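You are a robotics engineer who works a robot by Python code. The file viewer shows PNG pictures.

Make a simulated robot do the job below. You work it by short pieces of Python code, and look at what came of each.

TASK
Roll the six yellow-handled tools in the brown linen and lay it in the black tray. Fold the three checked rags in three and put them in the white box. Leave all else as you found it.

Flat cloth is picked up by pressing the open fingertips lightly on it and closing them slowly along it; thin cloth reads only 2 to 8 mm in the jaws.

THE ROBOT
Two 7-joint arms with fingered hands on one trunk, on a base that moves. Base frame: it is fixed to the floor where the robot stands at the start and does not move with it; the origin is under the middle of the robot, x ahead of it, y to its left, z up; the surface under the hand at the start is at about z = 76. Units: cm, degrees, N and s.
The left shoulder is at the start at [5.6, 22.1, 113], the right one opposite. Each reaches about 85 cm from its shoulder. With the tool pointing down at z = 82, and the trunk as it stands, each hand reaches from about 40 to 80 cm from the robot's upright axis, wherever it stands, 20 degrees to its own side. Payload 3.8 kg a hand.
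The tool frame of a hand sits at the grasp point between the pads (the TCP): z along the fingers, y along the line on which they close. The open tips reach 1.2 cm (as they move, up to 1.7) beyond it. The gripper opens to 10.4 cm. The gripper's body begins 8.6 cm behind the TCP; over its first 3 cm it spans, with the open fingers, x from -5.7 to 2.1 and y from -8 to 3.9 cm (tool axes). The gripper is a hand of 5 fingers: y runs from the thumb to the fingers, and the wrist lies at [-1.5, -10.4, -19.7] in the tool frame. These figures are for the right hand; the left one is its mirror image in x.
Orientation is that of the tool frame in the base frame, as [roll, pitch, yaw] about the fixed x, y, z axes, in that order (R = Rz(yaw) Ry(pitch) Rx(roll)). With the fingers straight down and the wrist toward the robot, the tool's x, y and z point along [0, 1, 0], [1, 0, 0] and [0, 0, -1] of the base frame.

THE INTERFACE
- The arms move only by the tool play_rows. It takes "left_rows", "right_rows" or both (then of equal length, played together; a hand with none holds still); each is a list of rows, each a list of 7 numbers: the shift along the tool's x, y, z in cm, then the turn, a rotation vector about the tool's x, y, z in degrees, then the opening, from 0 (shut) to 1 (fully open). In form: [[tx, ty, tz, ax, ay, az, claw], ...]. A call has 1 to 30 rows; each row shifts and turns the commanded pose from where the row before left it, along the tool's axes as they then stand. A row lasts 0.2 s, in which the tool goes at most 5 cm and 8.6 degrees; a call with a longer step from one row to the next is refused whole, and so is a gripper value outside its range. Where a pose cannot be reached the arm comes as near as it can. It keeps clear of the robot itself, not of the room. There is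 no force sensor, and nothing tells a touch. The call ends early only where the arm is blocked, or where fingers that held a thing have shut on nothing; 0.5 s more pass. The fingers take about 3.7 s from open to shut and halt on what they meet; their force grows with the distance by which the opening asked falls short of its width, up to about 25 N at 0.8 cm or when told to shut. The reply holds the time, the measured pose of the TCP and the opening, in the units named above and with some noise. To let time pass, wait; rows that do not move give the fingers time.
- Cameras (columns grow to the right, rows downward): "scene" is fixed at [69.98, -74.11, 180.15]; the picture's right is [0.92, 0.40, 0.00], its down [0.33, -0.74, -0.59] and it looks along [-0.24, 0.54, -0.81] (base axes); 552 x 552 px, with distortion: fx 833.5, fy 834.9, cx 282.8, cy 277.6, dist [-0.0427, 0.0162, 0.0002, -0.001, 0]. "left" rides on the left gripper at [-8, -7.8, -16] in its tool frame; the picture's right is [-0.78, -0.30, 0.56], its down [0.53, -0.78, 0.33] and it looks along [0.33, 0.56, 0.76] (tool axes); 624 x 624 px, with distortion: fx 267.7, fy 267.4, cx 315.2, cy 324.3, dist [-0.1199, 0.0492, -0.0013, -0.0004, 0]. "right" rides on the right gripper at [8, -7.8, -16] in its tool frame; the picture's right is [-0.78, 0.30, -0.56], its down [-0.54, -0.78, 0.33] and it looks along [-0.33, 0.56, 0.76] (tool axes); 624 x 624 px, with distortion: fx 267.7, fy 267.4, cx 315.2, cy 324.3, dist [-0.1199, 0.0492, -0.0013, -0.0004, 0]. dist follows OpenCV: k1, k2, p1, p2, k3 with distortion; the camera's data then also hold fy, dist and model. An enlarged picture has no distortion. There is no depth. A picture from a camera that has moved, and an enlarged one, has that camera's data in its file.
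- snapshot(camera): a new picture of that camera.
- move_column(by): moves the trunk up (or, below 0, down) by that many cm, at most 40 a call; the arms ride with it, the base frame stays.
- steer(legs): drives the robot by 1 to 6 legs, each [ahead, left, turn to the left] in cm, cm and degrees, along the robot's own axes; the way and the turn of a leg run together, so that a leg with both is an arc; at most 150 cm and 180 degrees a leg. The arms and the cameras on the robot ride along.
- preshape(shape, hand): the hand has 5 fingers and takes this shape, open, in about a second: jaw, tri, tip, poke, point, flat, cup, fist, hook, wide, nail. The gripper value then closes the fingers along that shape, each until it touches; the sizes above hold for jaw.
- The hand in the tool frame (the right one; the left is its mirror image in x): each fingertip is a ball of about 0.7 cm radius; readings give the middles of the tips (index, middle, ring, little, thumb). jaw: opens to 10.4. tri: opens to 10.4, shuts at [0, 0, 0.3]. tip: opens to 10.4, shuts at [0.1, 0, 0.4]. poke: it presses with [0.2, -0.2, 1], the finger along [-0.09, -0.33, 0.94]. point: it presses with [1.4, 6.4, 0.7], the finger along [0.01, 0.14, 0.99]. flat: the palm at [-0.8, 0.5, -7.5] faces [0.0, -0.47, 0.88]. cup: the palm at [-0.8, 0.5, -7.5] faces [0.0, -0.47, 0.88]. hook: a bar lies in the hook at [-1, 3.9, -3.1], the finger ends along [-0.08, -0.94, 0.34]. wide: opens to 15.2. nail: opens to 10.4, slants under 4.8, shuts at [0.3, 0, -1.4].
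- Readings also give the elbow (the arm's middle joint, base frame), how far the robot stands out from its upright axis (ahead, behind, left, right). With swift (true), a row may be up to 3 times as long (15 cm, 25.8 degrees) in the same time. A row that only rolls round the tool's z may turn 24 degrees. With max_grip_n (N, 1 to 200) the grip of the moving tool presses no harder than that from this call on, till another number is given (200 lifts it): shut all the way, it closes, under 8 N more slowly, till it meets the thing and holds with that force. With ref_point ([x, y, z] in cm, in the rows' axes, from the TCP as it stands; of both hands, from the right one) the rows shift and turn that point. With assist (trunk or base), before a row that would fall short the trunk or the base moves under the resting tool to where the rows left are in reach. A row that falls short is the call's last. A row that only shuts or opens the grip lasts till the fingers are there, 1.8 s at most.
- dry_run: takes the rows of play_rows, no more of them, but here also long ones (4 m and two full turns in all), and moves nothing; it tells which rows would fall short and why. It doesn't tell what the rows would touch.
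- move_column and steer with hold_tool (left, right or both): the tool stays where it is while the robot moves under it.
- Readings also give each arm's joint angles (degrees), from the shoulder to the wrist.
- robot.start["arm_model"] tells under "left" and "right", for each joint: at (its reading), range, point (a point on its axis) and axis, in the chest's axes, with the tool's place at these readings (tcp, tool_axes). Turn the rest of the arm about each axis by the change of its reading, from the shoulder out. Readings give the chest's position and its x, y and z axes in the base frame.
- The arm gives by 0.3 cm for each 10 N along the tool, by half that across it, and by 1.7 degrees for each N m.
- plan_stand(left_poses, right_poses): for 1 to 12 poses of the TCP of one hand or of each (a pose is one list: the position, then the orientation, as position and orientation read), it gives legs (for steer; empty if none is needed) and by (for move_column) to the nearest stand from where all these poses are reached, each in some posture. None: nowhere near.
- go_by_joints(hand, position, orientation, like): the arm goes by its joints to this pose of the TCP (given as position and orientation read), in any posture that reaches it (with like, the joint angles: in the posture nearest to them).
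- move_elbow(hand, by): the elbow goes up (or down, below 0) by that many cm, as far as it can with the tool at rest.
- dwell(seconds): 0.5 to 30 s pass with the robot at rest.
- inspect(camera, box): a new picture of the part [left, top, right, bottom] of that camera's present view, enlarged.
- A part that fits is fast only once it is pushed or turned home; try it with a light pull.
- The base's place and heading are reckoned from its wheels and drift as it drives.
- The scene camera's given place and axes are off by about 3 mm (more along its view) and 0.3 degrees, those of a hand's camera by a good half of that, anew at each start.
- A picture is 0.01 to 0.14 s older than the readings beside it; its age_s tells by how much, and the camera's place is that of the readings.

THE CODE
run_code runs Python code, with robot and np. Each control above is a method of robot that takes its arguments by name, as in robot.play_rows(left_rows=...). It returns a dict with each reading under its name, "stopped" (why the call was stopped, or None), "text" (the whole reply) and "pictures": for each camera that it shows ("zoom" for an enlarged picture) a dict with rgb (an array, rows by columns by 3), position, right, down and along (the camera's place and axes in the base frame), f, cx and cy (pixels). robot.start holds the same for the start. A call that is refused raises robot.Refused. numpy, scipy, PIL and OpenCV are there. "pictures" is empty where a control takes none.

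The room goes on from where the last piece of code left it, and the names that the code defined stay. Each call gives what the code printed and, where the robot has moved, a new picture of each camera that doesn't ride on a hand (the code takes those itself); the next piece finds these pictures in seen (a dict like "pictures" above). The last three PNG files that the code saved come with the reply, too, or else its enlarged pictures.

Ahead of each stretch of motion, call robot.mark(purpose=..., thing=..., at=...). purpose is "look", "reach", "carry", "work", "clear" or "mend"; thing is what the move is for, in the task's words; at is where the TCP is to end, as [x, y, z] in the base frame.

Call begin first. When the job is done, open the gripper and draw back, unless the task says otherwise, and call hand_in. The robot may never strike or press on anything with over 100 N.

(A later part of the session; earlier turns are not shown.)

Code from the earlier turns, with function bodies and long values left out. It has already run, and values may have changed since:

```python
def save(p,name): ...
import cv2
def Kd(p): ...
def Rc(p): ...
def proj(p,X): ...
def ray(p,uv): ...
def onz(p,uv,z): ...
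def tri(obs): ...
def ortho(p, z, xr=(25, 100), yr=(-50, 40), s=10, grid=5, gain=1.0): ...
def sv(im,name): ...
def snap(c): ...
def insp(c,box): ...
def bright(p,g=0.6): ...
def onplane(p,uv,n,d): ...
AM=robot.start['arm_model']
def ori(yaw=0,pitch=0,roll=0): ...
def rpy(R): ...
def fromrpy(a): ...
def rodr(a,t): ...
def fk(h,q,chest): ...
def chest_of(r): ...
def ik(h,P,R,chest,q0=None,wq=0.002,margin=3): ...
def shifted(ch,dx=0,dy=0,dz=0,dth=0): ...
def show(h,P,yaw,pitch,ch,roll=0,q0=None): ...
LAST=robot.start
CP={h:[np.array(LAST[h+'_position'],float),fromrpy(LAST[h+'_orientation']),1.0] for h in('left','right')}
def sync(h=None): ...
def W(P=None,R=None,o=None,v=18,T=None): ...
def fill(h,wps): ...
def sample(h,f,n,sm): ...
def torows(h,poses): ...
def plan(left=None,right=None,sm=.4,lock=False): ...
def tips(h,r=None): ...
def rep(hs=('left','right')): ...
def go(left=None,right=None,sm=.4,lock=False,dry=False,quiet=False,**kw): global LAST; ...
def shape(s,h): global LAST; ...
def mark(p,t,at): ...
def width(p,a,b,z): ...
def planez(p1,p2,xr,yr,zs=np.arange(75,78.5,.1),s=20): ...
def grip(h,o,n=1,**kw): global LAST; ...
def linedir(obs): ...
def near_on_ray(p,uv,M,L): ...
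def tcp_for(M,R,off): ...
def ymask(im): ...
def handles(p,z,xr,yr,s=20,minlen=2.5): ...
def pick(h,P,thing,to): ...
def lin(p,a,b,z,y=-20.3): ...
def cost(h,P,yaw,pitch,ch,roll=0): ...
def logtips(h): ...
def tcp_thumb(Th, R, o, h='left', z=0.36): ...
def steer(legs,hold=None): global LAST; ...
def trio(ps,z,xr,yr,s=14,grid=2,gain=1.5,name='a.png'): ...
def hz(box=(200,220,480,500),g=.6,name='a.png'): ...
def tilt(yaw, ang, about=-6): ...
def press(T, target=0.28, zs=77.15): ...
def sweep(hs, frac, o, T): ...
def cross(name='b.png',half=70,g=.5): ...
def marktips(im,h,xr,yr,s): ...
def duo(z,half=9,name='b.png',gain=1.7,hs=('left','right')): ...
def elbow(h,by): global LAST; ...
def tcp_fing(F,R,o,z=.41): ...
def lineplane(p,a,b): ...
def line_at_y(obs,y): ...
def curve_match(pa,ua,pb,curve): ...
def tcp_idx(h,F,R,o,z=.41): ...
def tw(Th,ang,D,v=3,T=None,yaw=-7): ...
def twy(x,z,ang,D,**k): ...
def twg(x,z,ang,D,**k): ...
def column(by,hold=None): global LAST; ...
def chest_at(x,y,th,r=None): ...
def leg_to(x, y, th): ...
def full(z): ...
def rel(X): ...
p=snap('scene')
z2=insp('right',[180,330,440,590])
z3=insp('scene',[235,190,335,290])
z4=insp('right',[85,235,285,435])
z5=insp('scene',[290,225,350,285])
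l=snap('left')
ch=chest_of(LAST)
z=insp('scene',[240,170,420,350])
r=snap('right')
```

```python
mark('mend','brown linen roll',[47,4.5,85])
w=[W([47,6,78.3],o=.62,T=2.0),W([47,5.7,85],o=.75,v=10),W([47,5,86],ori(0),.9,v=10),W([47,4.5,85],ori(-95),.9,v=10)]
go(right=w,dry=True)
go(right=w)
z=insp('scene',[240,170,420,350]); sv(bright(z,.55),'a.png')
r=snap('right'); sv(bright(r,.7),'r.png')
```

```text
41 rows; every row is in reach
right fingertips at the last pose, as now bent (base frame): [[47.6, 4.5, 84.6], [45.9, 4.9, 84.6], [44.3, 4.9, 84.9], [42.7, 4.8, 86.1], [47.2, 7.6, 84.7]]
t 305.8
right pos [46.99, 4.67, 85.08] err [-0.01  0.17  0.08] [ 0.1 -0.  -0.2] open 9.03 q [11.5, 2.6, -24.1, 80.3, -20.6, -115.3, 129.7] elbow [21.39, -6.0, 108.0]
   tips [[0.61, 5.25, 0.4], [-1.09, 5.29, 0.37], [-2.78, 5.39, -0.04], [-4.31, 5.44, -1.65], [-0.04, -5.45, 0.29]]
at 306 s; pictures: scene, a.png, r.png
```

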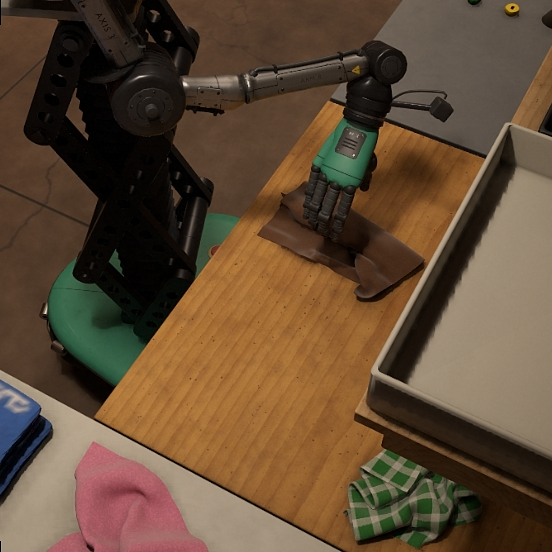

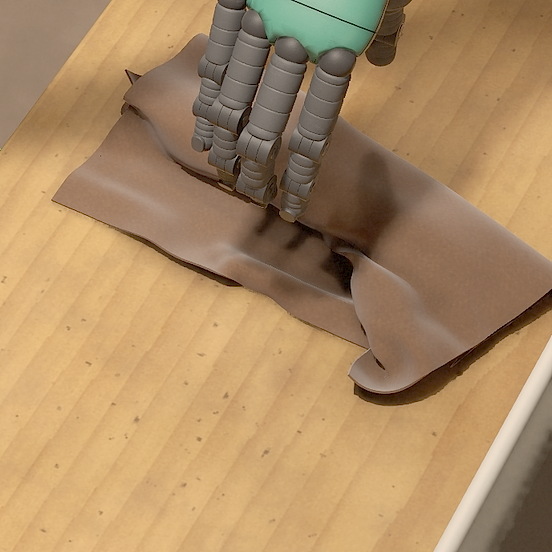

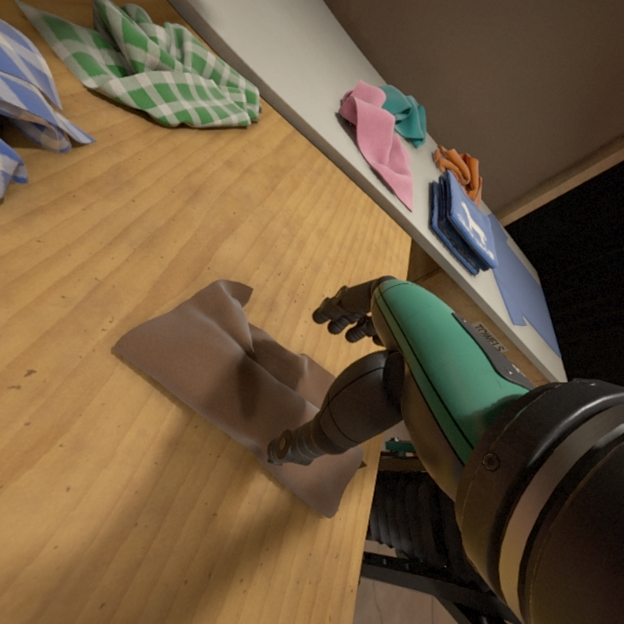

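```python
zr=insp('right',[90,250,380,540])
ims=[]
for zz in (77,79.5):
    ims.append(np.concatenate([ortho(z,zz,(30,64),(-8,14),s=20,grid=2,gain=1.6),ortho(zr,zz,(30,64),(-8,14),s=20,grid=2,gain=1.4)],1))
sv(ims[0],'a.png');sv(ims[1],'b.png');sv(bright(zr,.7),'c.png')
```

```text
at 306 s; pictures: a.png, b.png, c.png
```

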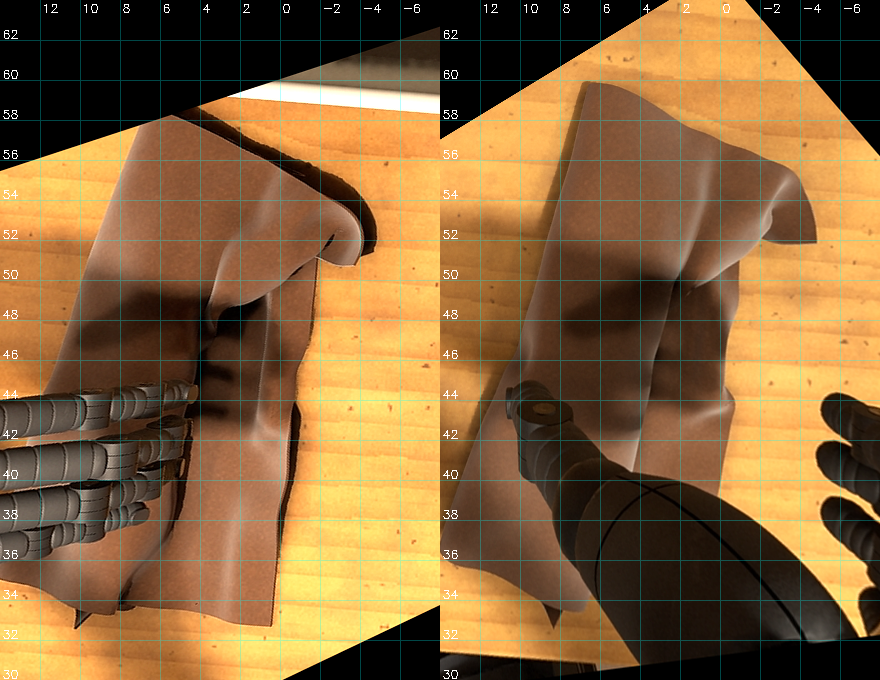

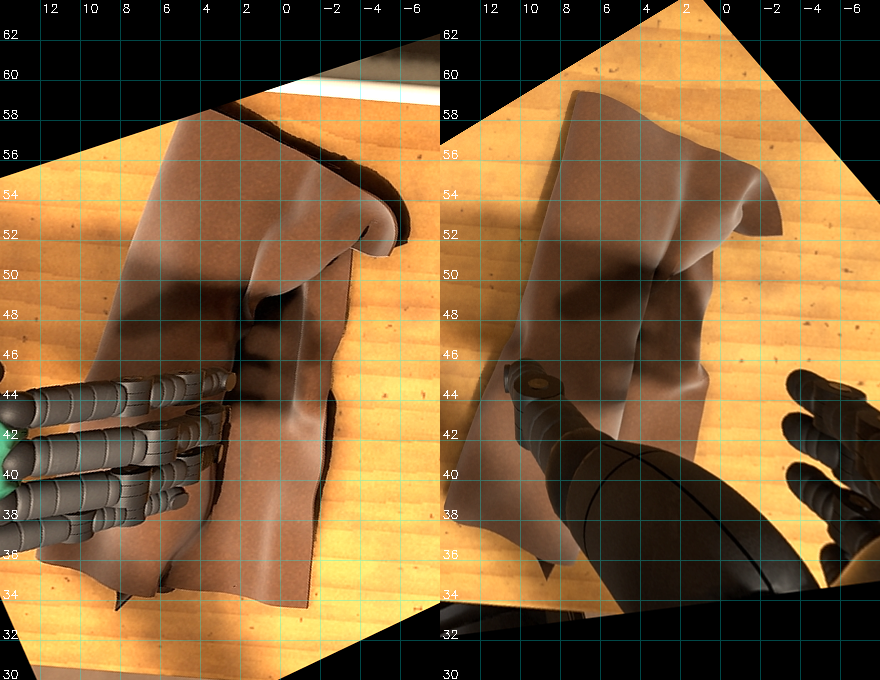

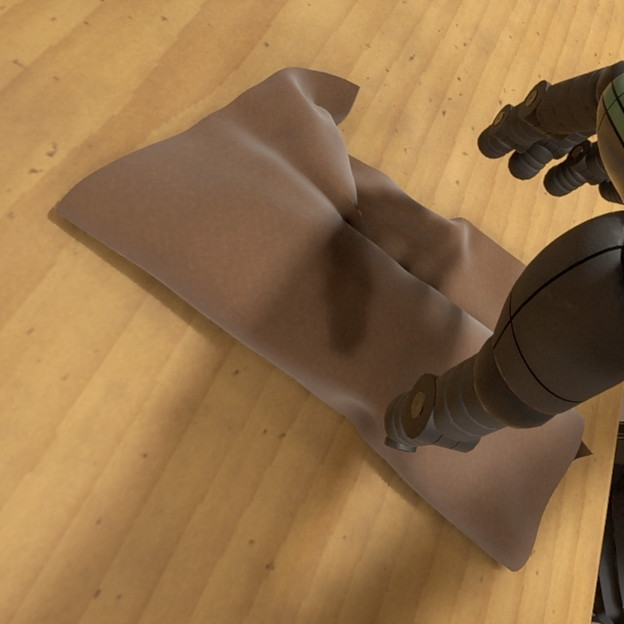

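```python
mark('mend','brown linen roll',[46.8,6.6,77.7])
w=[W([46.8,6.6,81],ori(-104,2),.9,v=8),W([46.8,6.6,77.7],v=4)]
go(right=w)
zr=insp('right',[170,250,450,530]); z=insp('scene',[260,170,420,330])
sv(np.concatenate([bright(zr,.7),cv2.resize(bright(z,.55),(624,624))],1),'a.png')
```

```text
t 307.8
right pos [46.81, 6.8, 77.8] err [0.01 0.2  0.1 ] [-0.1 -0.1 -0. ] open 9.03 q [22.4, -1.3, -30.1, 51.7, -10.6, -105.2, 147.5] elbow [25.49, -2.3, 110.1]
   tips [[0.61, 5.25, 0.4], [-1.09, 5.29, 0.37], [-2.78, 5.39, -0.04], [-4.31, 5.44, -1.65], [-0.04, -5.45, 0.29]]
at 308 s; pictures: scene, a.png
```

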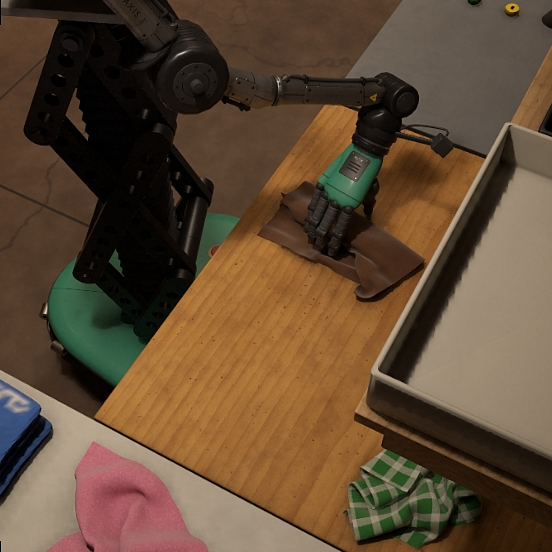

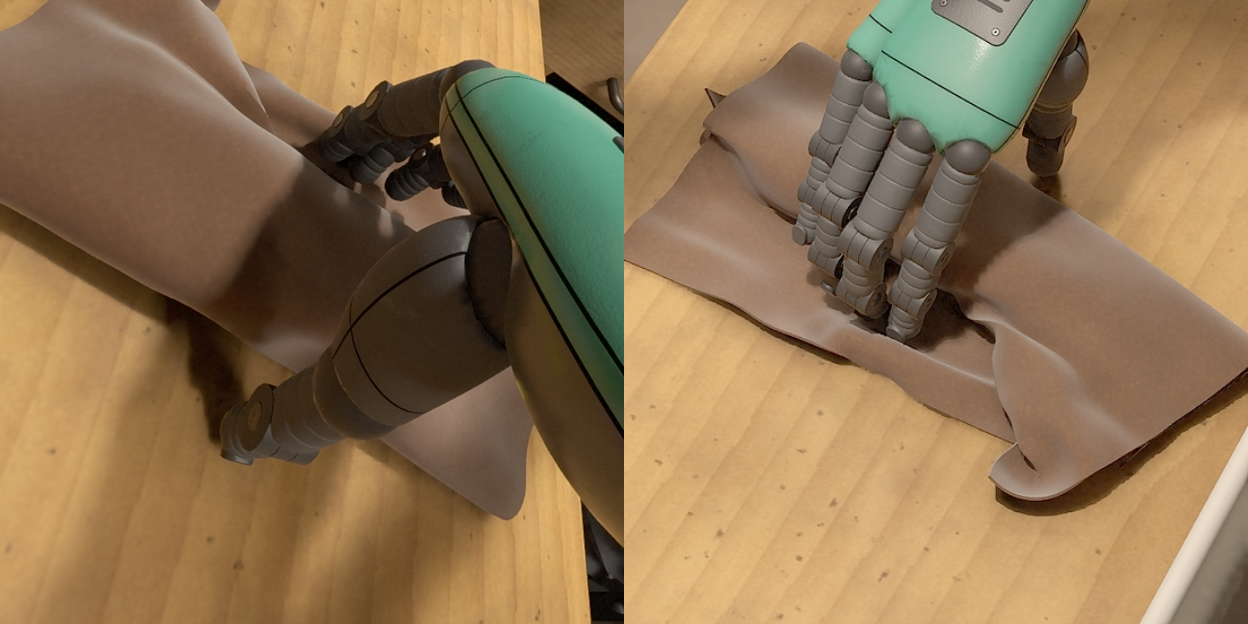

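```python
go(right=[W([46.8,6.6,77.68],ori(-104,1),.25,T=2.6)],sm=0,max_grip_n=8)
grip('right',0,1,max_grip_n=8)
zr=insp('right',[170,250,450,530]); z=insp('scene',[260,170,420,330])
sv(np.concatenate([bright(zr,.7),cv2.resize(bright(z,.55),(624,624))],1),'a.png')
```

```text
t 310.9
right pos [46.76, 6.8, 77.83] err [-0.04  0.2   0.15] [0.  0.2 0.1] open 2.76 q [21.4, -0.8, -29.7, 53.6, -10.2, -105.1, 147.0] elbow [25.2, -2.69, 109.79]
   tips [[0.62, 2.09, 0.37], [-1.11, 1.97, 0.44], [-2.86, 1.78, 0.11], [-4.28, 2.0, -1.15], [0.14, -2.54, 0.28]]
right pos [46.78, 6.81, 78.02] err [-0.02  0.21  0.34] [0.  0.1 0.1] open 2.31 q [21.4, -0.7, -29.7, 54.0, -10.2, -105.4, 146.9] elbow [25.2, -2.69, 109.79]
   tips [[0.53, 1.73, 0.4], [-1.09, 1.65, 0.36], [-2.82, 1.28, -0.05], [-4.16, 1.37, -1.25], [0.0, -2.13, 0.29]]
at 313 s; pictures: scene, a.png
```

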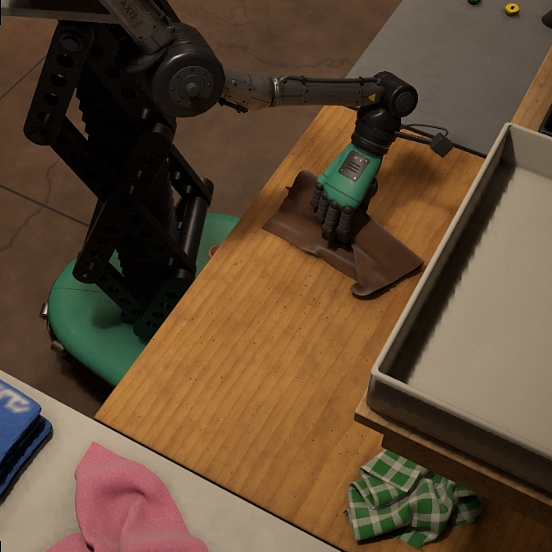

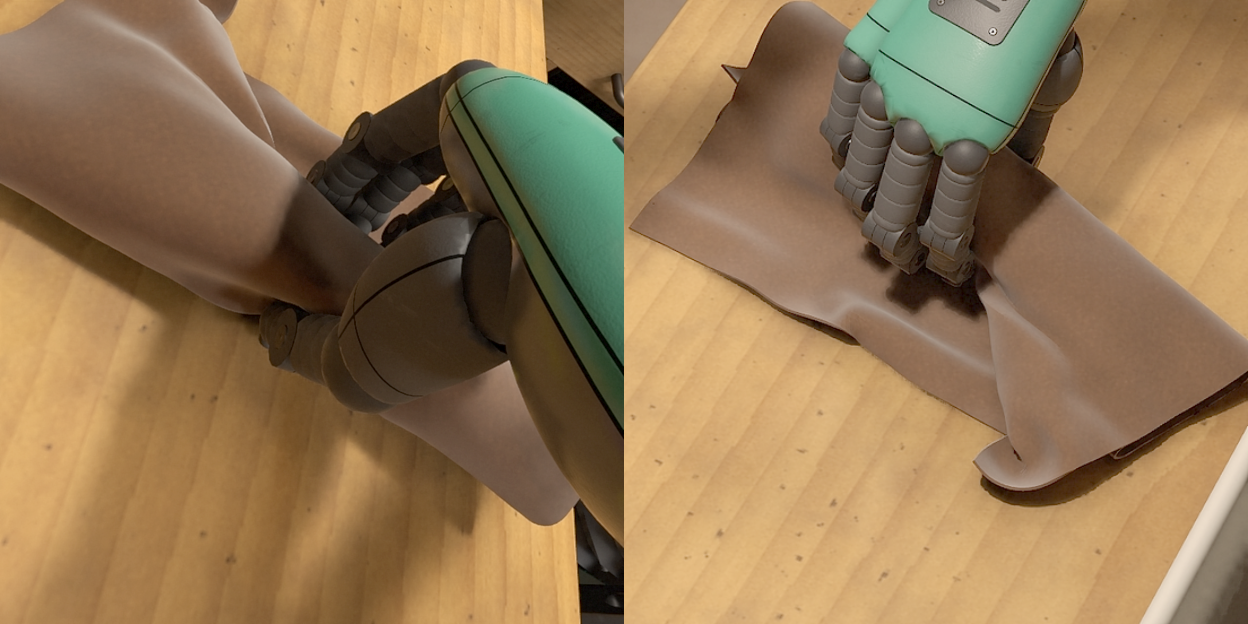

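```python
mark('carry','brown linen roll',[46.8,6.6,81])
go(right=[W([46.8,6.6,81],v=3.5)],sm=.2)
zr=insp('right',[100,230,450,580]); z=insp('scene',[250,160,430,340])
sv(np.concatenate([bright(zr,.7),cv2.resize(bright(z,.55),(624,624))],1),'a.png')
```

```text
t 315.6
right pos [46.73, 6.83, 81.13] err [-0.07  0.23  0.13] [0.  0.2 0. ] open 1.26 q [19.3, 1.0, -29.4, 63.3, -10.6, -111.9, 145.1] elbow [24.5, -3.8, 109.3]
   tips [[0.59, 1.42, 0.48], [-1.07, 1.11, 0.42], [-2.74, 0.88, 0.08], [-4.29, 0.92, -1.16], [0.09, -1.62, 0.3]]
at 316 s; pictures: scene, a.png
```

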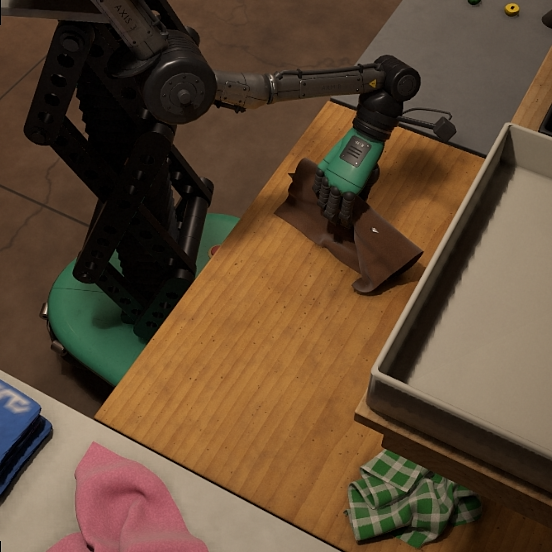

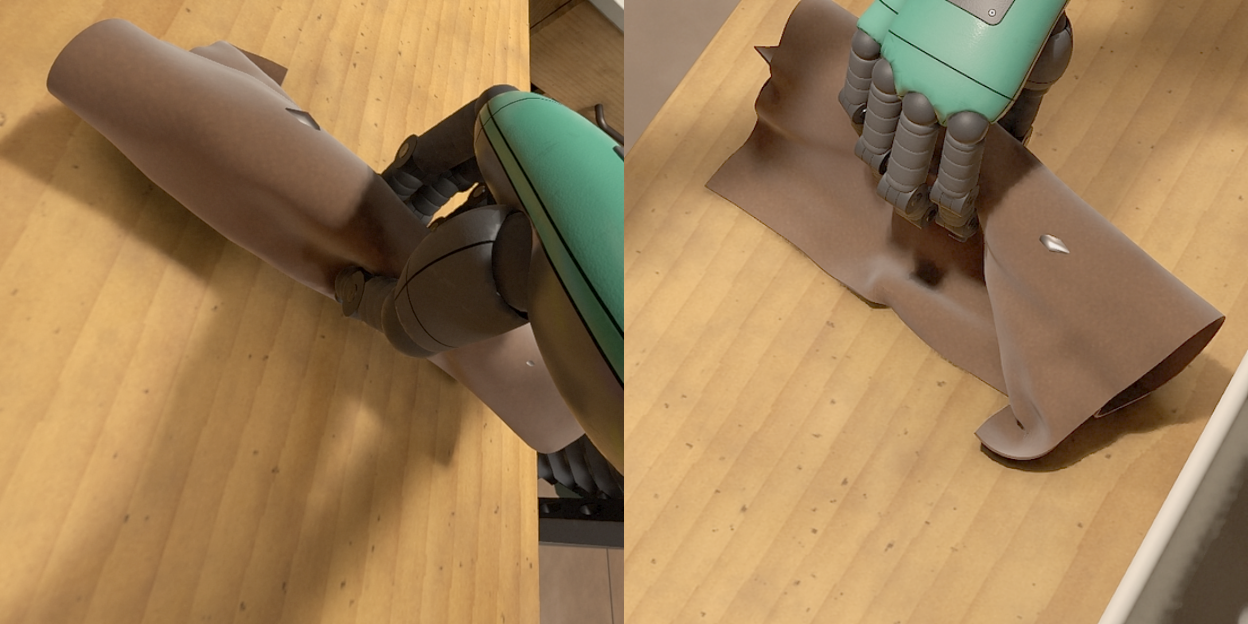

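```python
for P in [(62,12,121),(58,10,118),(55,9,112),(52,8,105)]: print(P,proj(p,np.array([P],float)))
w=[W([47,6.6,89],ori(-85,0),v=8),W([51,8,102],ori(-35,0),v=14),W([55,10,112],ori(-5,0),v=14)]
go(right=w,dry=True);
```

```text
(62, 12, 121) [[517.87568407   4.97237376]]
(58, 10, 118) [[475.22427104  27.23801476]]
(55, 9, 112) [[440.96495883  65.41470107]]
(52, 8, 105) [[408.82005989 105.9788421 ]]
18 rows; every row is in reach
right fingertips at the last pose, as now bent (base frame): [[56.4, 10.7, 111.7], [56.0, 9.0, 111.8], [55.5, 7.5, 112.0], [55.5, 6.0, 113.3], [53.5, 10.4, 111.8]]
at 316 s; pictures: scene
```

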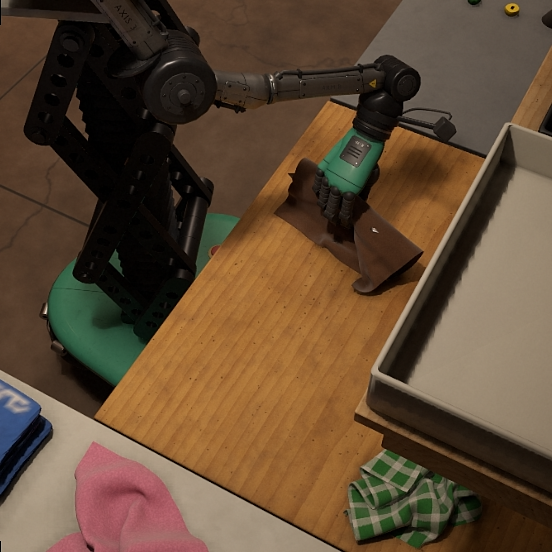

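```python
mark('carry','brown linen roll',[56,10,114])
w=[W([47,6.6,89],ori(-85,0),v=8),W([51,8,102],ori(-35,0),v=14),W([56,10,114],ori(-5,0),v=14)]
go(right=w)
z=insp('scene',[380,0,530,150]); r=snap('right'); l=snap('left')
sv(bright(z,.55),'a.png');sv(bright(r,.6),'r.png');sv(bright(l,.6),'l.png')
```

```text
t 320.4
right pos [56.01, 10.22, 114.09] err [0.01 0.22 0.09] [-0.1  0.1 -0.2] open 1.05 q [27.5, 14.0, -20.9, 118.5, -2.4, -111.6, 40.1] elbow [30.0, -9.5, 112.02]
   tips [[0.62, 1.18, 0.45], [-1.08, 1.02, 0.24], [-2.82, 0.71, 0.07], [-4.25, 0.74, -1.2], [0.1, -1.62, 0.32]]
at 321 s; pictures: scene, a.png, r.png, l.png
```

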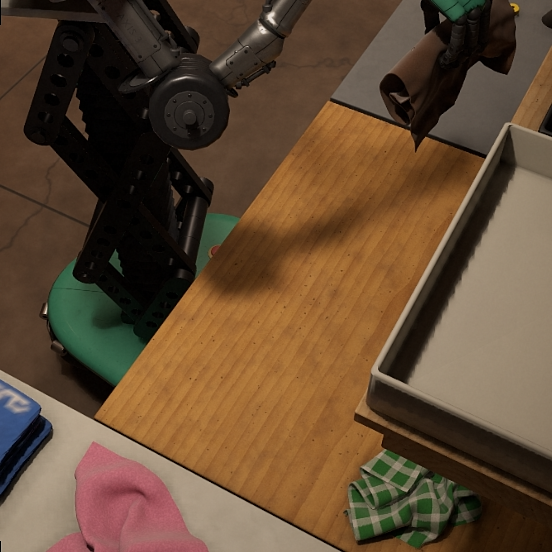

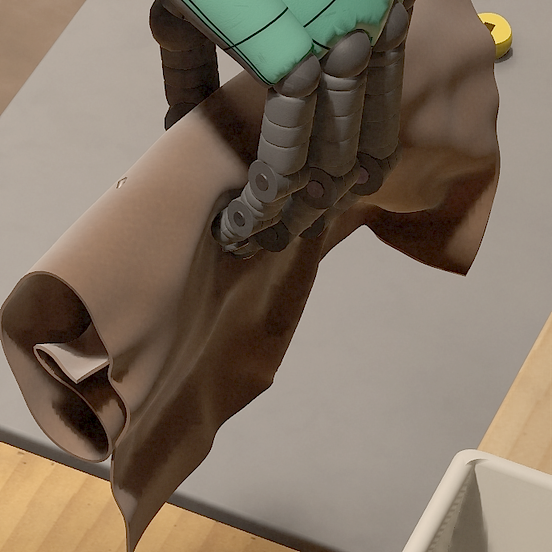

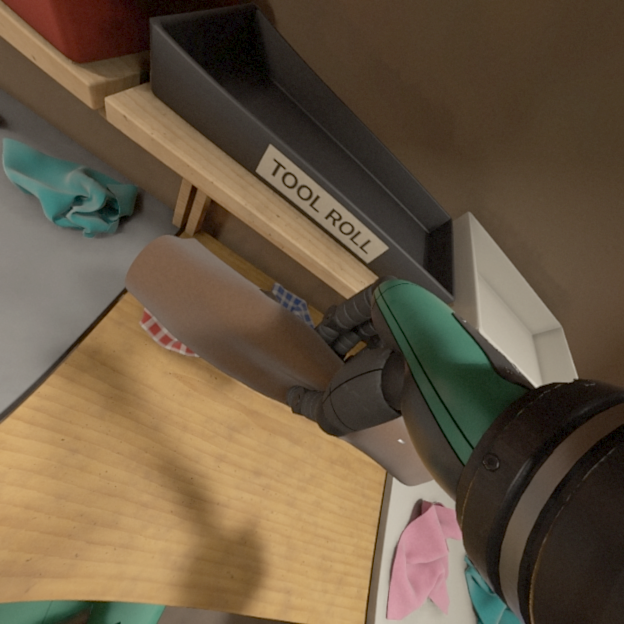

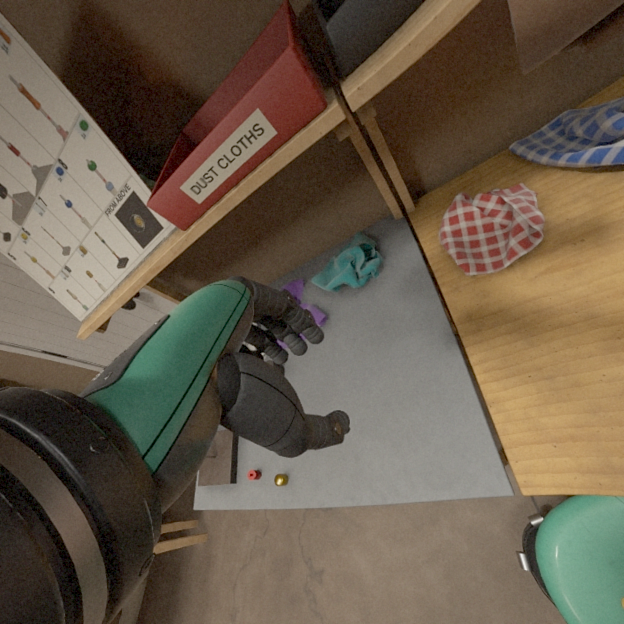

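```python
print(LAST['clock'],CP['right'][0])
z=insp('scene',[370,20,530,180]); sv(bright(z,.55),'a.png')
def at_y(p,uv,y):
    d=ray(p,uv); d=np.ravel(d) if not isinstance(d,tuple) else d
    return d
ys=-2.0
c=np.array(z['position'])
H=400;xs=np.linspace(48,66,540);zs=np.linspace(122,102,600)
X,Z=np.meshgrid(xs,zs)
uv=proj(z,np.stack([X.ravel(),np.full(X.size,ys),Z.ravel()],1)).reshape(600,540,2).astype('float32')
im=cv2.remap(bright(z,.55),uv[...,0],uv[...,1],cv2.INTER_CUBIC)
for x in range(48,67,2): c_=int((x-48)*30);cv2.line(im,(c_,0),(c_,600),(0,255,255),1);cv2.putText(im,str(x),(c_+2,12),0,.4,(255,255,255),1)
for zz in range(102,123,2): r_=int((122-zz)*30);cv2.line(im,(0,r_),(540,r_),(0,255,255),1);cv2.putText(im,str(zz),(2,r_-2),0,.4,(255,255,255),1)
sv(im,'b.png')
```

```text
320.4 [ 56.  10. 114.]
at 321 s; pictures: a.png, b.png
```

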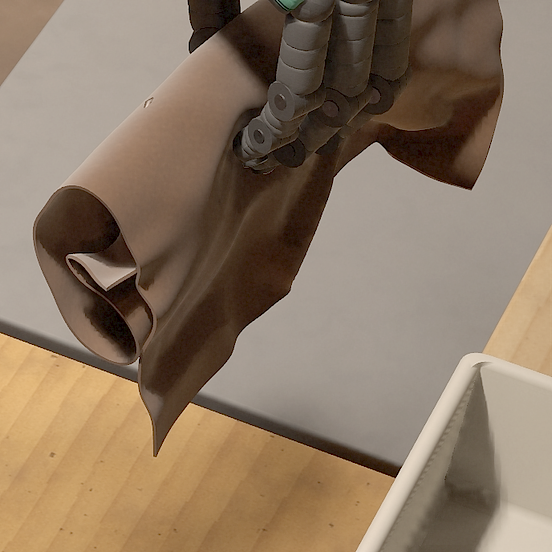

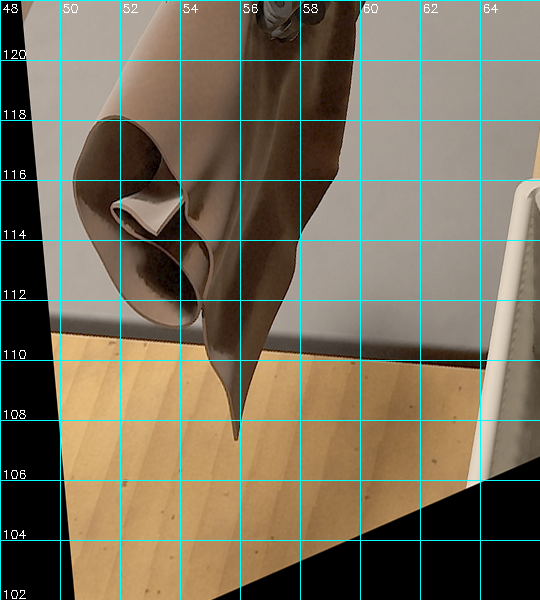

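```python
print(tri([(z,(473,189)),(l,(522,72))]))
zr=insp('right',[100,200,460,560])
sv(np.concatenate([ortho(zr,115,(46,66),(-6,28),s=18,grid=2,gain=2),ortho(z,115,(46,66),(-6,28),s=18,grid=2,gain=2.5)],0),'a.png')
sv(bright(zr,.6),'b.png')
zl=insp('left',[470,0,624,154]);sv(bright(zl,.6),'c.png')
# tray rim check
print(onz(r,(152,19),117.9),onz(r,(448,298),117.9),onz(r,(255,4),117.9),onz(r,(452,218),117.9))
```

```text
(array([ 62.84,  18.02, 106.69]), [0.55, 0.55])
[ 71.85796216  30.3300755  117.9       ] [ 68.70873085  -1.54165157 117.9       ] [ 87.73238448  28.97189261 117.9       ] [ 85.69540196  -4.22640656 117.9       ]
at 321 s; pictures: a.png, b.png, c.png
```

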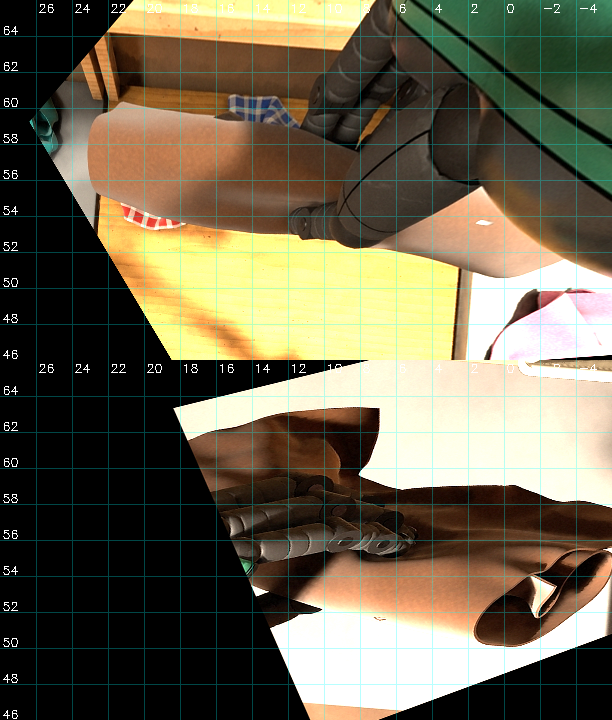

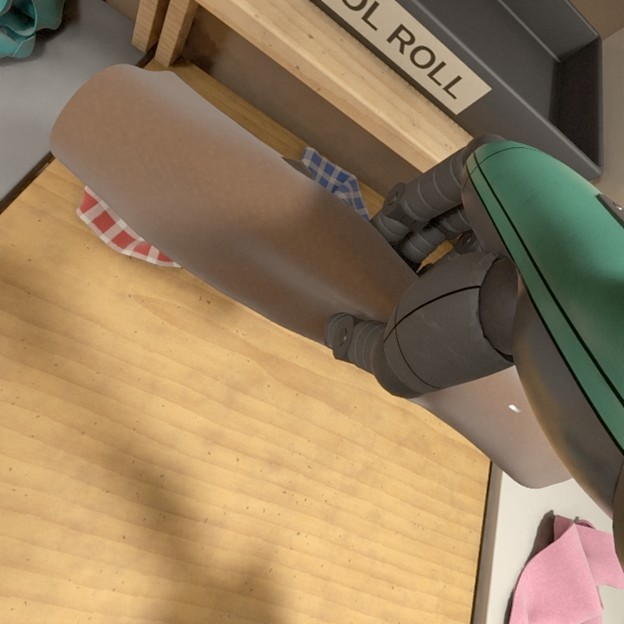

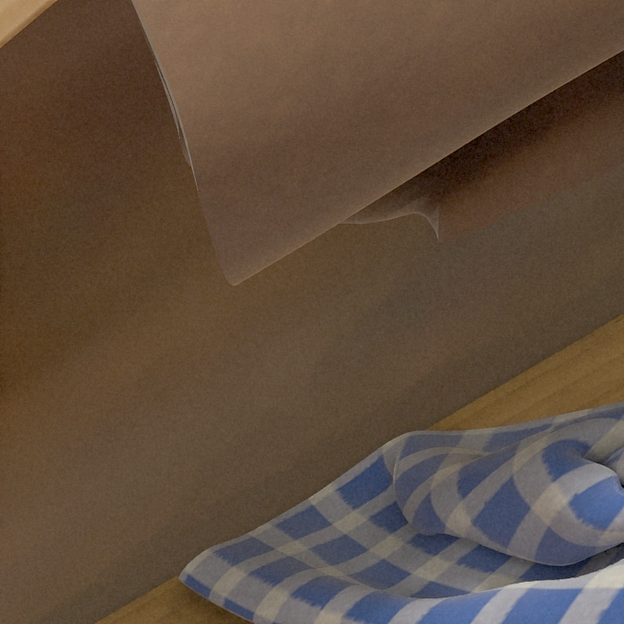

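```python
print(tri([(z,(473,189)),(zl,(437,240))]))
ch=chest_of(LAST);q=np.array(LAST['right_joint angles'])
for P,pi in [((62,12,122.3),0),((70,13,122.3),-10),((75,13,121.5),-15),((80,13,117.5),-15),((80,13,117.5),-25),((80,13,115.5),-10)]:
    q=show('right',list(P),1,pi,ch,q0=q)
print(LAST['right_fingertips'])
```

```text
(array([ 61.84,  16.19, 106.66]), [1.04, 1.04])
r [62, 12, 122.3] 1 0 0 err 0.00 [  43.   -1.  -10.  104.  -10. -112.   19.] elbow [ 34.  -1. 117.] wrist [ 52.  10. 142.]
r [70, 13, 122.3] 1 -10 0 err 0.00 [  61.   -1.   -5.   70.   -6. -105.   18.] elbow [ 39.   1. 124.] wrist [ 63.  11. 144.]
r [75, 13, 121.5] 1 -15 0 err 0.00 [ 76.  -1.  -3.  39.  -4. -94.  17.] elbow [ 41.   1. 132.] wrist [ 70.  11. 143.]
r [80, 13, 117.5] 1 -15 0 err 1.75 [ 87.  -0.  -2.  11.  -5. -73.  18.] elbow [ 41.   1. 137.] wrist [ 73.  11. 139.]
r [80, 13, 117.5] 1 -25 0 err 4.22 [ 87.   1.   0.  11.  -4. -78.  17.] elbow [ 41.   0. 138.] wrist [ 73.  10. 139.]
r [80, 13, 115.5] 1 -10 0 err 0.49 [ 85.  -1.  -2.  11.  -6. -69.  19.] elbow [ 41.   1. 136.] wrist [ 72.  11. 137.]
[[0.62, 1.18, 0.45], [-1.08, 1.02, 0.24], [-2.82, 0.71, 0.07], [-4.25, 0.74, -1.2], [0.1, -1.62, 0.32]]
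at 321 s; pictures: none, as the robot has not moved
```

```python
mark('carry','brown linen roll',[80,12.6,116.9])
w=[W([59.5,11.8,122.6],ori(1,0),v=12),W([68,12.6,122.2],ori(1,-7),v=10),W([73.6,12.6,121.8],ori(1,-9),v=7),W([75,12.6,120.2],v=7),W([78.5,12.6,118.4],ori(1,-8),v=6),W([79.8,12.6,116.9],ori(1,-6),v=4)]
go(right=w,dry=True,sm=.3)
go(right=w,sm=.3)
r=snap('right');sv(bright(r,.5),'r.png')
a=insp('right',[80,200,280,400]); b=insp('right',[290,360,490,560])
sv(np.concatenate([bright(a,.45),bright(b,.5)],1),'a.png')
```

```text
22 rows; every row is in reach
right fingertips at the last pose, as now bent (base frame): [[81.0, 13.4, 116.4], [80.8, 11.7, 116.5], [80.6, 10.0, 116.8], [80.7, 8.6, 118.1], [78.1, 12.9, 116.8]]
t 325.2
right pos [79.79, 12.82, 116.97] err [-0.01  0.22  0.07] [0.2 0.2 0.1] open 1.05 q [77.5, 6.7, -28.0, 30.3, 17.3, -75.8, 24.5] elbow [41.59, -1.61, 132.31]
   tips [[0.62, 1.18, 0.45], [-1.08, 1.02, 0.24], [-2.82, 0.71, 0.07], [-4.25, 0.74, -1.2], [0.1, -1.62, 0.32]]
at 325 s; pictures: scene, r.png, a.png
```

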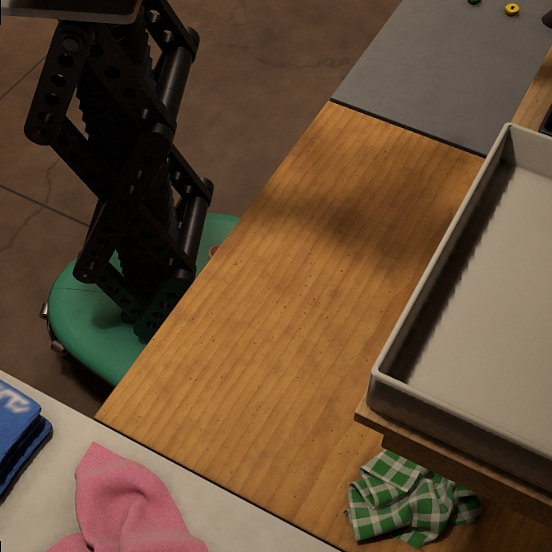

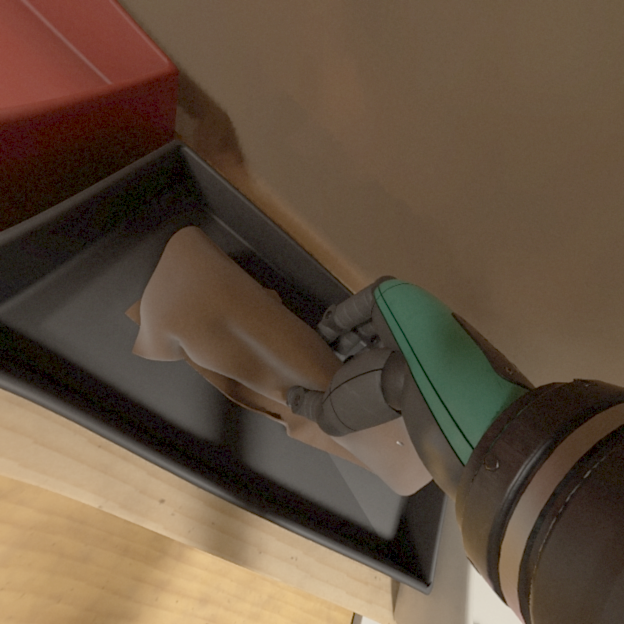

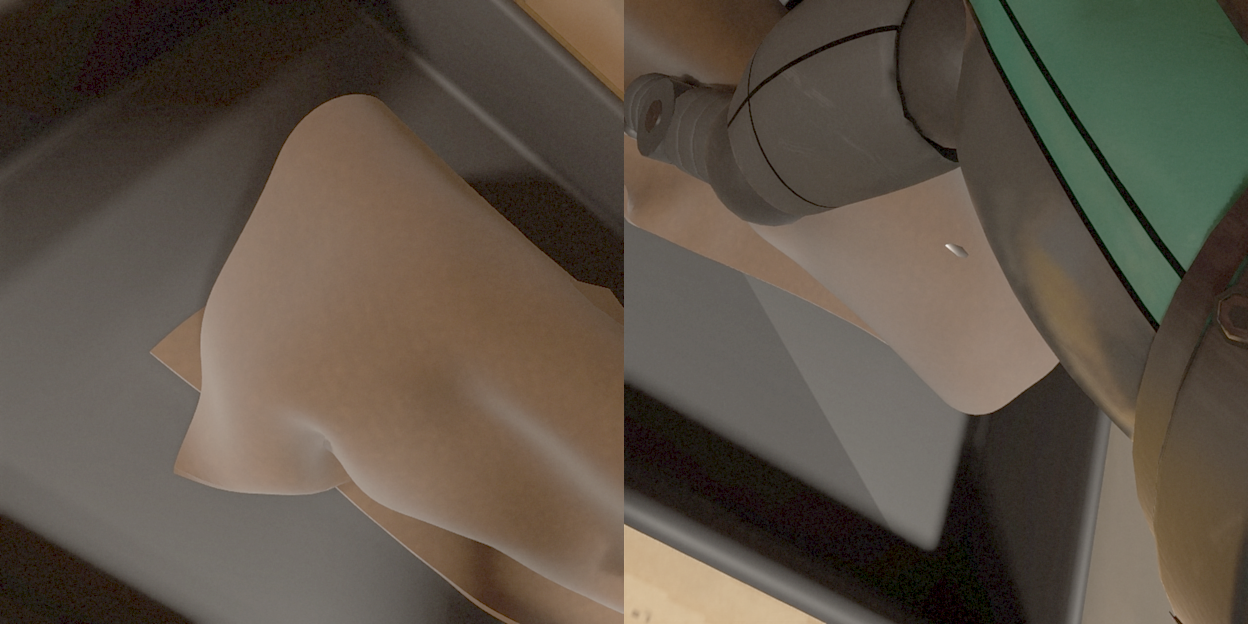

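```python
mark('carry','brown linen roll',[79.2,12.6,115.4])
go(right=[W([79.2,12.6,115.4],ori(1,-3),v=3)],sm=.2)
mark('clear','brown linen roll',[72,12.6,127])
go(right=[W(o=.55,T=1.8),W([79.0,12.6,122],o=.62,v=8),W([73,12.6,127],ori(0,3),v=12)],sm=.3,max_grip_n=200)
r=snap('right');sv(bright(r,.5),'r.png')
a=insp('right',[120,180,460,520]);sv(bright(a,.45),'a.png')
```

```text
t 326.6
right pos [79.21, 12.85, 116.51] err [0.01 0.25 1.11] [ 0.1 -0.5  0.1] open 1.11 q [70.5, 9.9, -28.5, 43.5, 15.8, -77.5, 27.7] elbow [41.3, -3.28, 128.81]
   tips [[0.57, 1.38, 0.52], [-1.07, 1.16, 0.26], [-2.82, 0.71, 0.07], [-4.25, 0.74, -1.2], [0.07, -1.63, 0.29]]
t 332.3
right pos [73.05, 12.73, 127.07] err [0.05 0.13 0.07] [-0.2  0.2 -0.2] open 6.3 q [66.8, 14.9, -27.1, 74.0, 14.0, -97.9, 33.2] elbow [41.21, -6.11, 127.18]
   tips [[0.67, 3.84, 0.44], [-1.18, 3.89, 0.38], [-2.83, 3.93, 0.03], [-4.3, 4.07, -1.23], [0.06, -4.09, 0.31]]
at 332 s; pictures: scene, r.png, a.png
```

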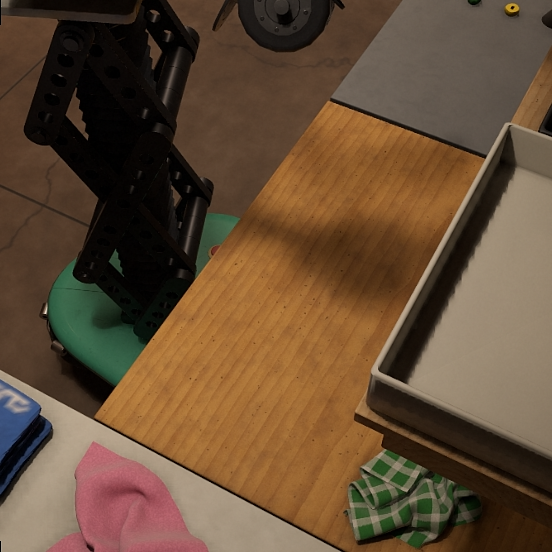

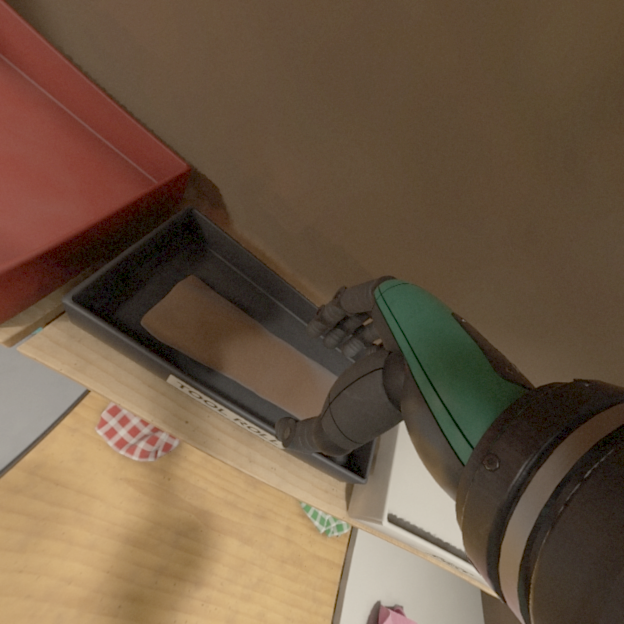

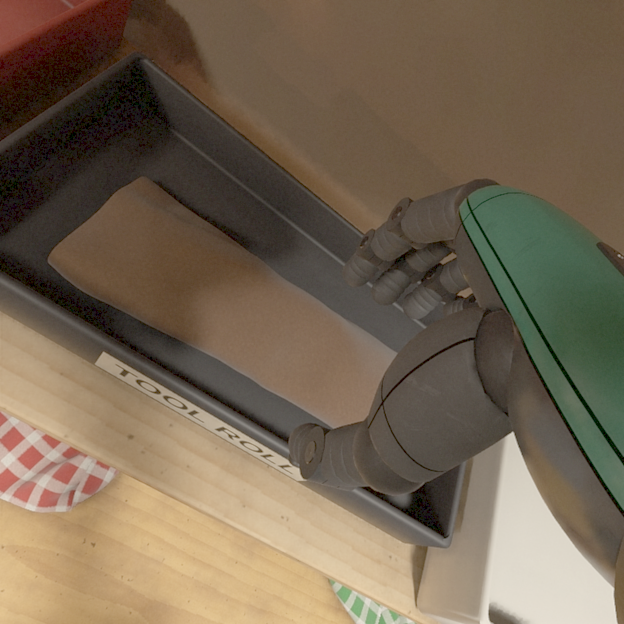

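```python
sv(ortho(a,115.5,(66,92),(-8,34),s=18,grid=2,gain=3),'a.png')
zl=insp('left',[425,165,555,295]);sv(bright(zl,.6),'b.png')
zs=insp('scene',[335,412,475,552]);sv(bright(zs,.6),'c.png')
```

```text
at 332 s; pictures: a.png, b.png, c.png
```

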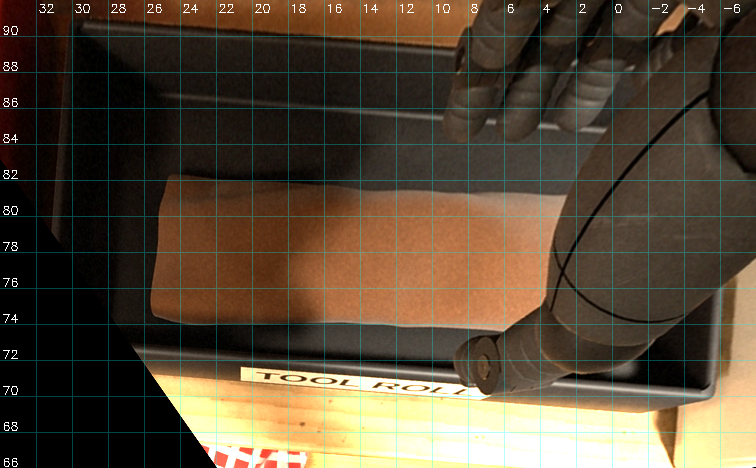

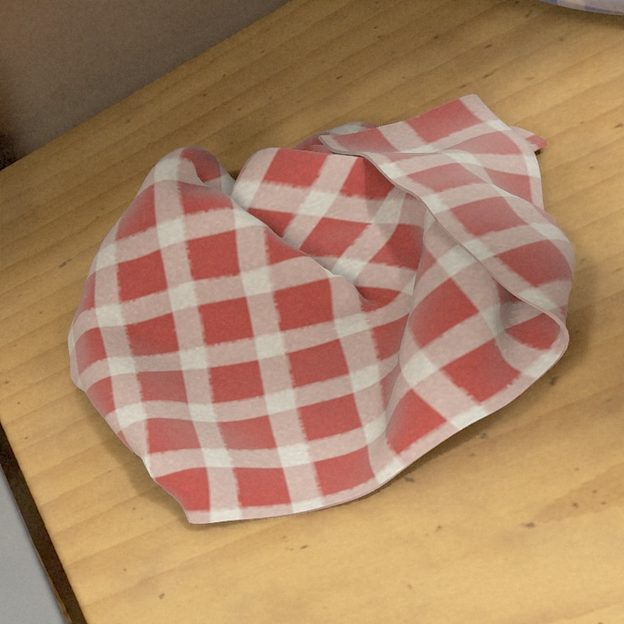

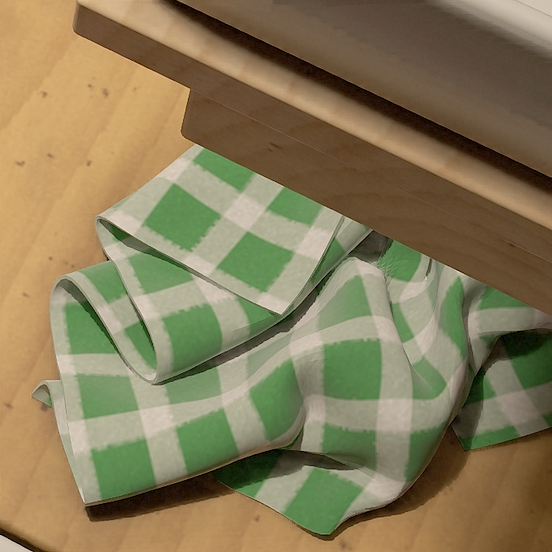

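```python
mark('reach','red checked rag',[54,0,93])
go(right=[W([60,8,126],ori(5,10),v=16),W([50,0,115],ori(15,20),.5,v=16)],left=[W([49,31,113],ori(-15,20),.5,T=1.8)])
column(-22)
r=snap('right');l=snap('left')
sv(np.concatenate([bright(l,.6),bright(r,.6)],1),'a.png')
```

```text
t 335.3
left pos [48.82, 31.56, 112.81] err [-0.18  0.56 -0.19] [0.  0.5 0.9] open 5.22 q [40.9, 48.2, -52.1, 124.3, 32.3, -55.8, 36.2] elbow [8.48, 57.6, 121.19]
   tips [[-0.58, 3.32, 0.4], [1.06, 3.32, 0.41], [2.79, 3.3, 0.02], [4.17, 3.64, -1.14], [-0.06, -3.38, 0.29]]
right pos [52.78, 2.24, 117.99] err [2.78 2.24 2.99] [-0.4  2.9 -2.5] open 5.34 q [4.9, 42.3, -3.4, 143.8, 20.0, -88.1, 38.2] elbow [23.7, -25.61, 114.59]
   tips [[0.59, 3.45, 0.38], [-1.09, 3.37, 0.43], [-2.81, 3.54, 0.03], [-4.21, 3.62, -1.17], [-0.04, -3.42, 0.19]]
None [-21.1, 24.6] [7.14, 12.84, 113.76] [[0.9417, 0.2973, -0.1577], [-0.301, 0.9536, 0.0], [0.1504, 0.0475, 0.9875]] [53.0, 36.0, 48.0, 47.0]
left pos [48.79, 31.51, 91.04] err [0. 0. 0.] [0. 0. 0.] open 5.22 q [33.4, 42.8, -37.0, 133.9, 28.8, -65.2, 29.0] elbow [9.6, 56.2, 93.5]
   tips [[-0.58, 3.32, 0.4], [1.06, 3.32, 0.41], [2.79, 3.3, 0.02], [4.17, 3.64, -1.14], [-0.06, -3.38, 0.29]]
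right pos [53.97, 2.67, 89.17] err [0. 0. 0.] [0. 0. 0.] open 5.34 q [4.7, 36.7, -2.2, 143.9, 17.5, -89.4, 33.4] elbow [23.91, -23.29, 89.5]
   tips [[0.59, 3.45, 0.38], [-1.09, 3.37, 0.43], [-2.81, 3.54, 0.03], [-4.21, 3.62, -1.17], [-0.04, -3.42, 0.19]]
at 339 s; pictures: scene, a.png
```

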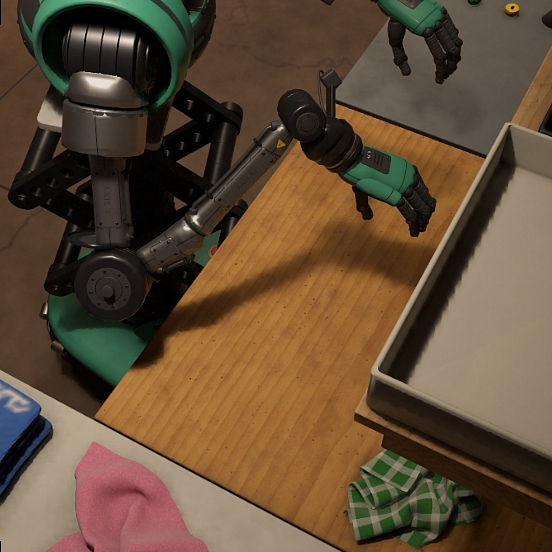

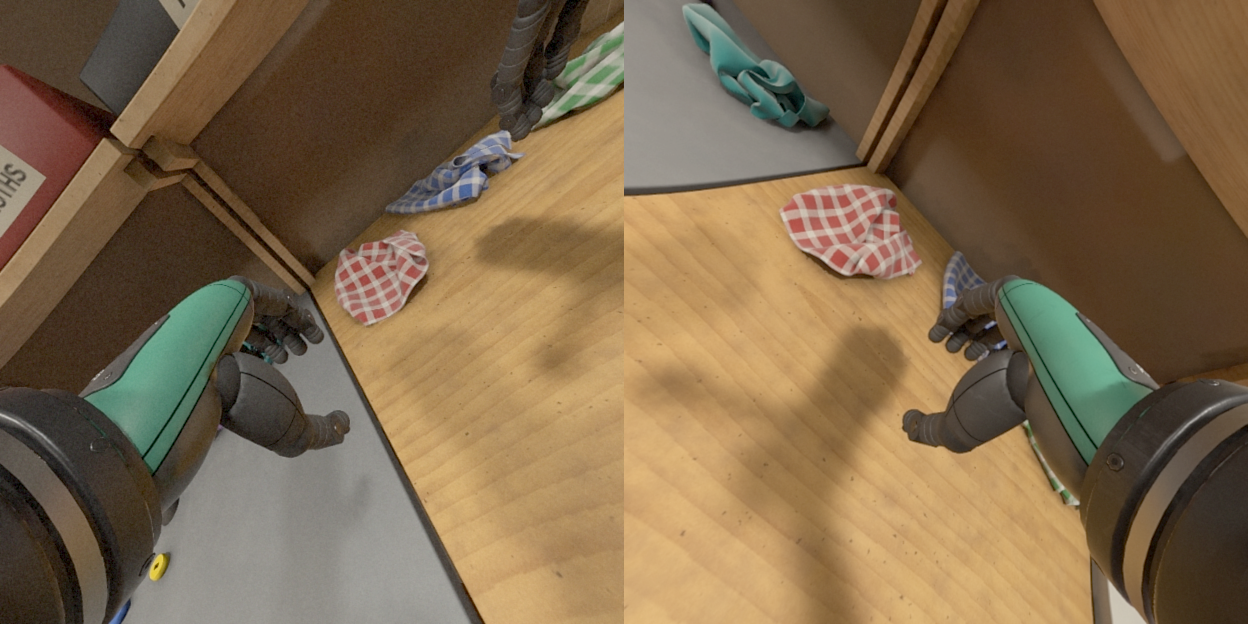

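```python
zl2=insp('left',[325,220,440,335]);zr2=insp('right',[148,155,303,310])
sv(np.concatenate([bright(zl2,.7),bright(zr2,.7)],1),'a.png')
zb=insp('left',[380,100,530,250]);sv(bright(zb,.7),'b.png')
sv(np.concatenate([ortho(q_,78.5,(60,92),(4,32),s=15,grid=2,gain=1.3) for q_ in (zl,zl2,zr2)],1),'c.png')
```

```text
at 339 s; pictures: a.png, b.png, c.png
```

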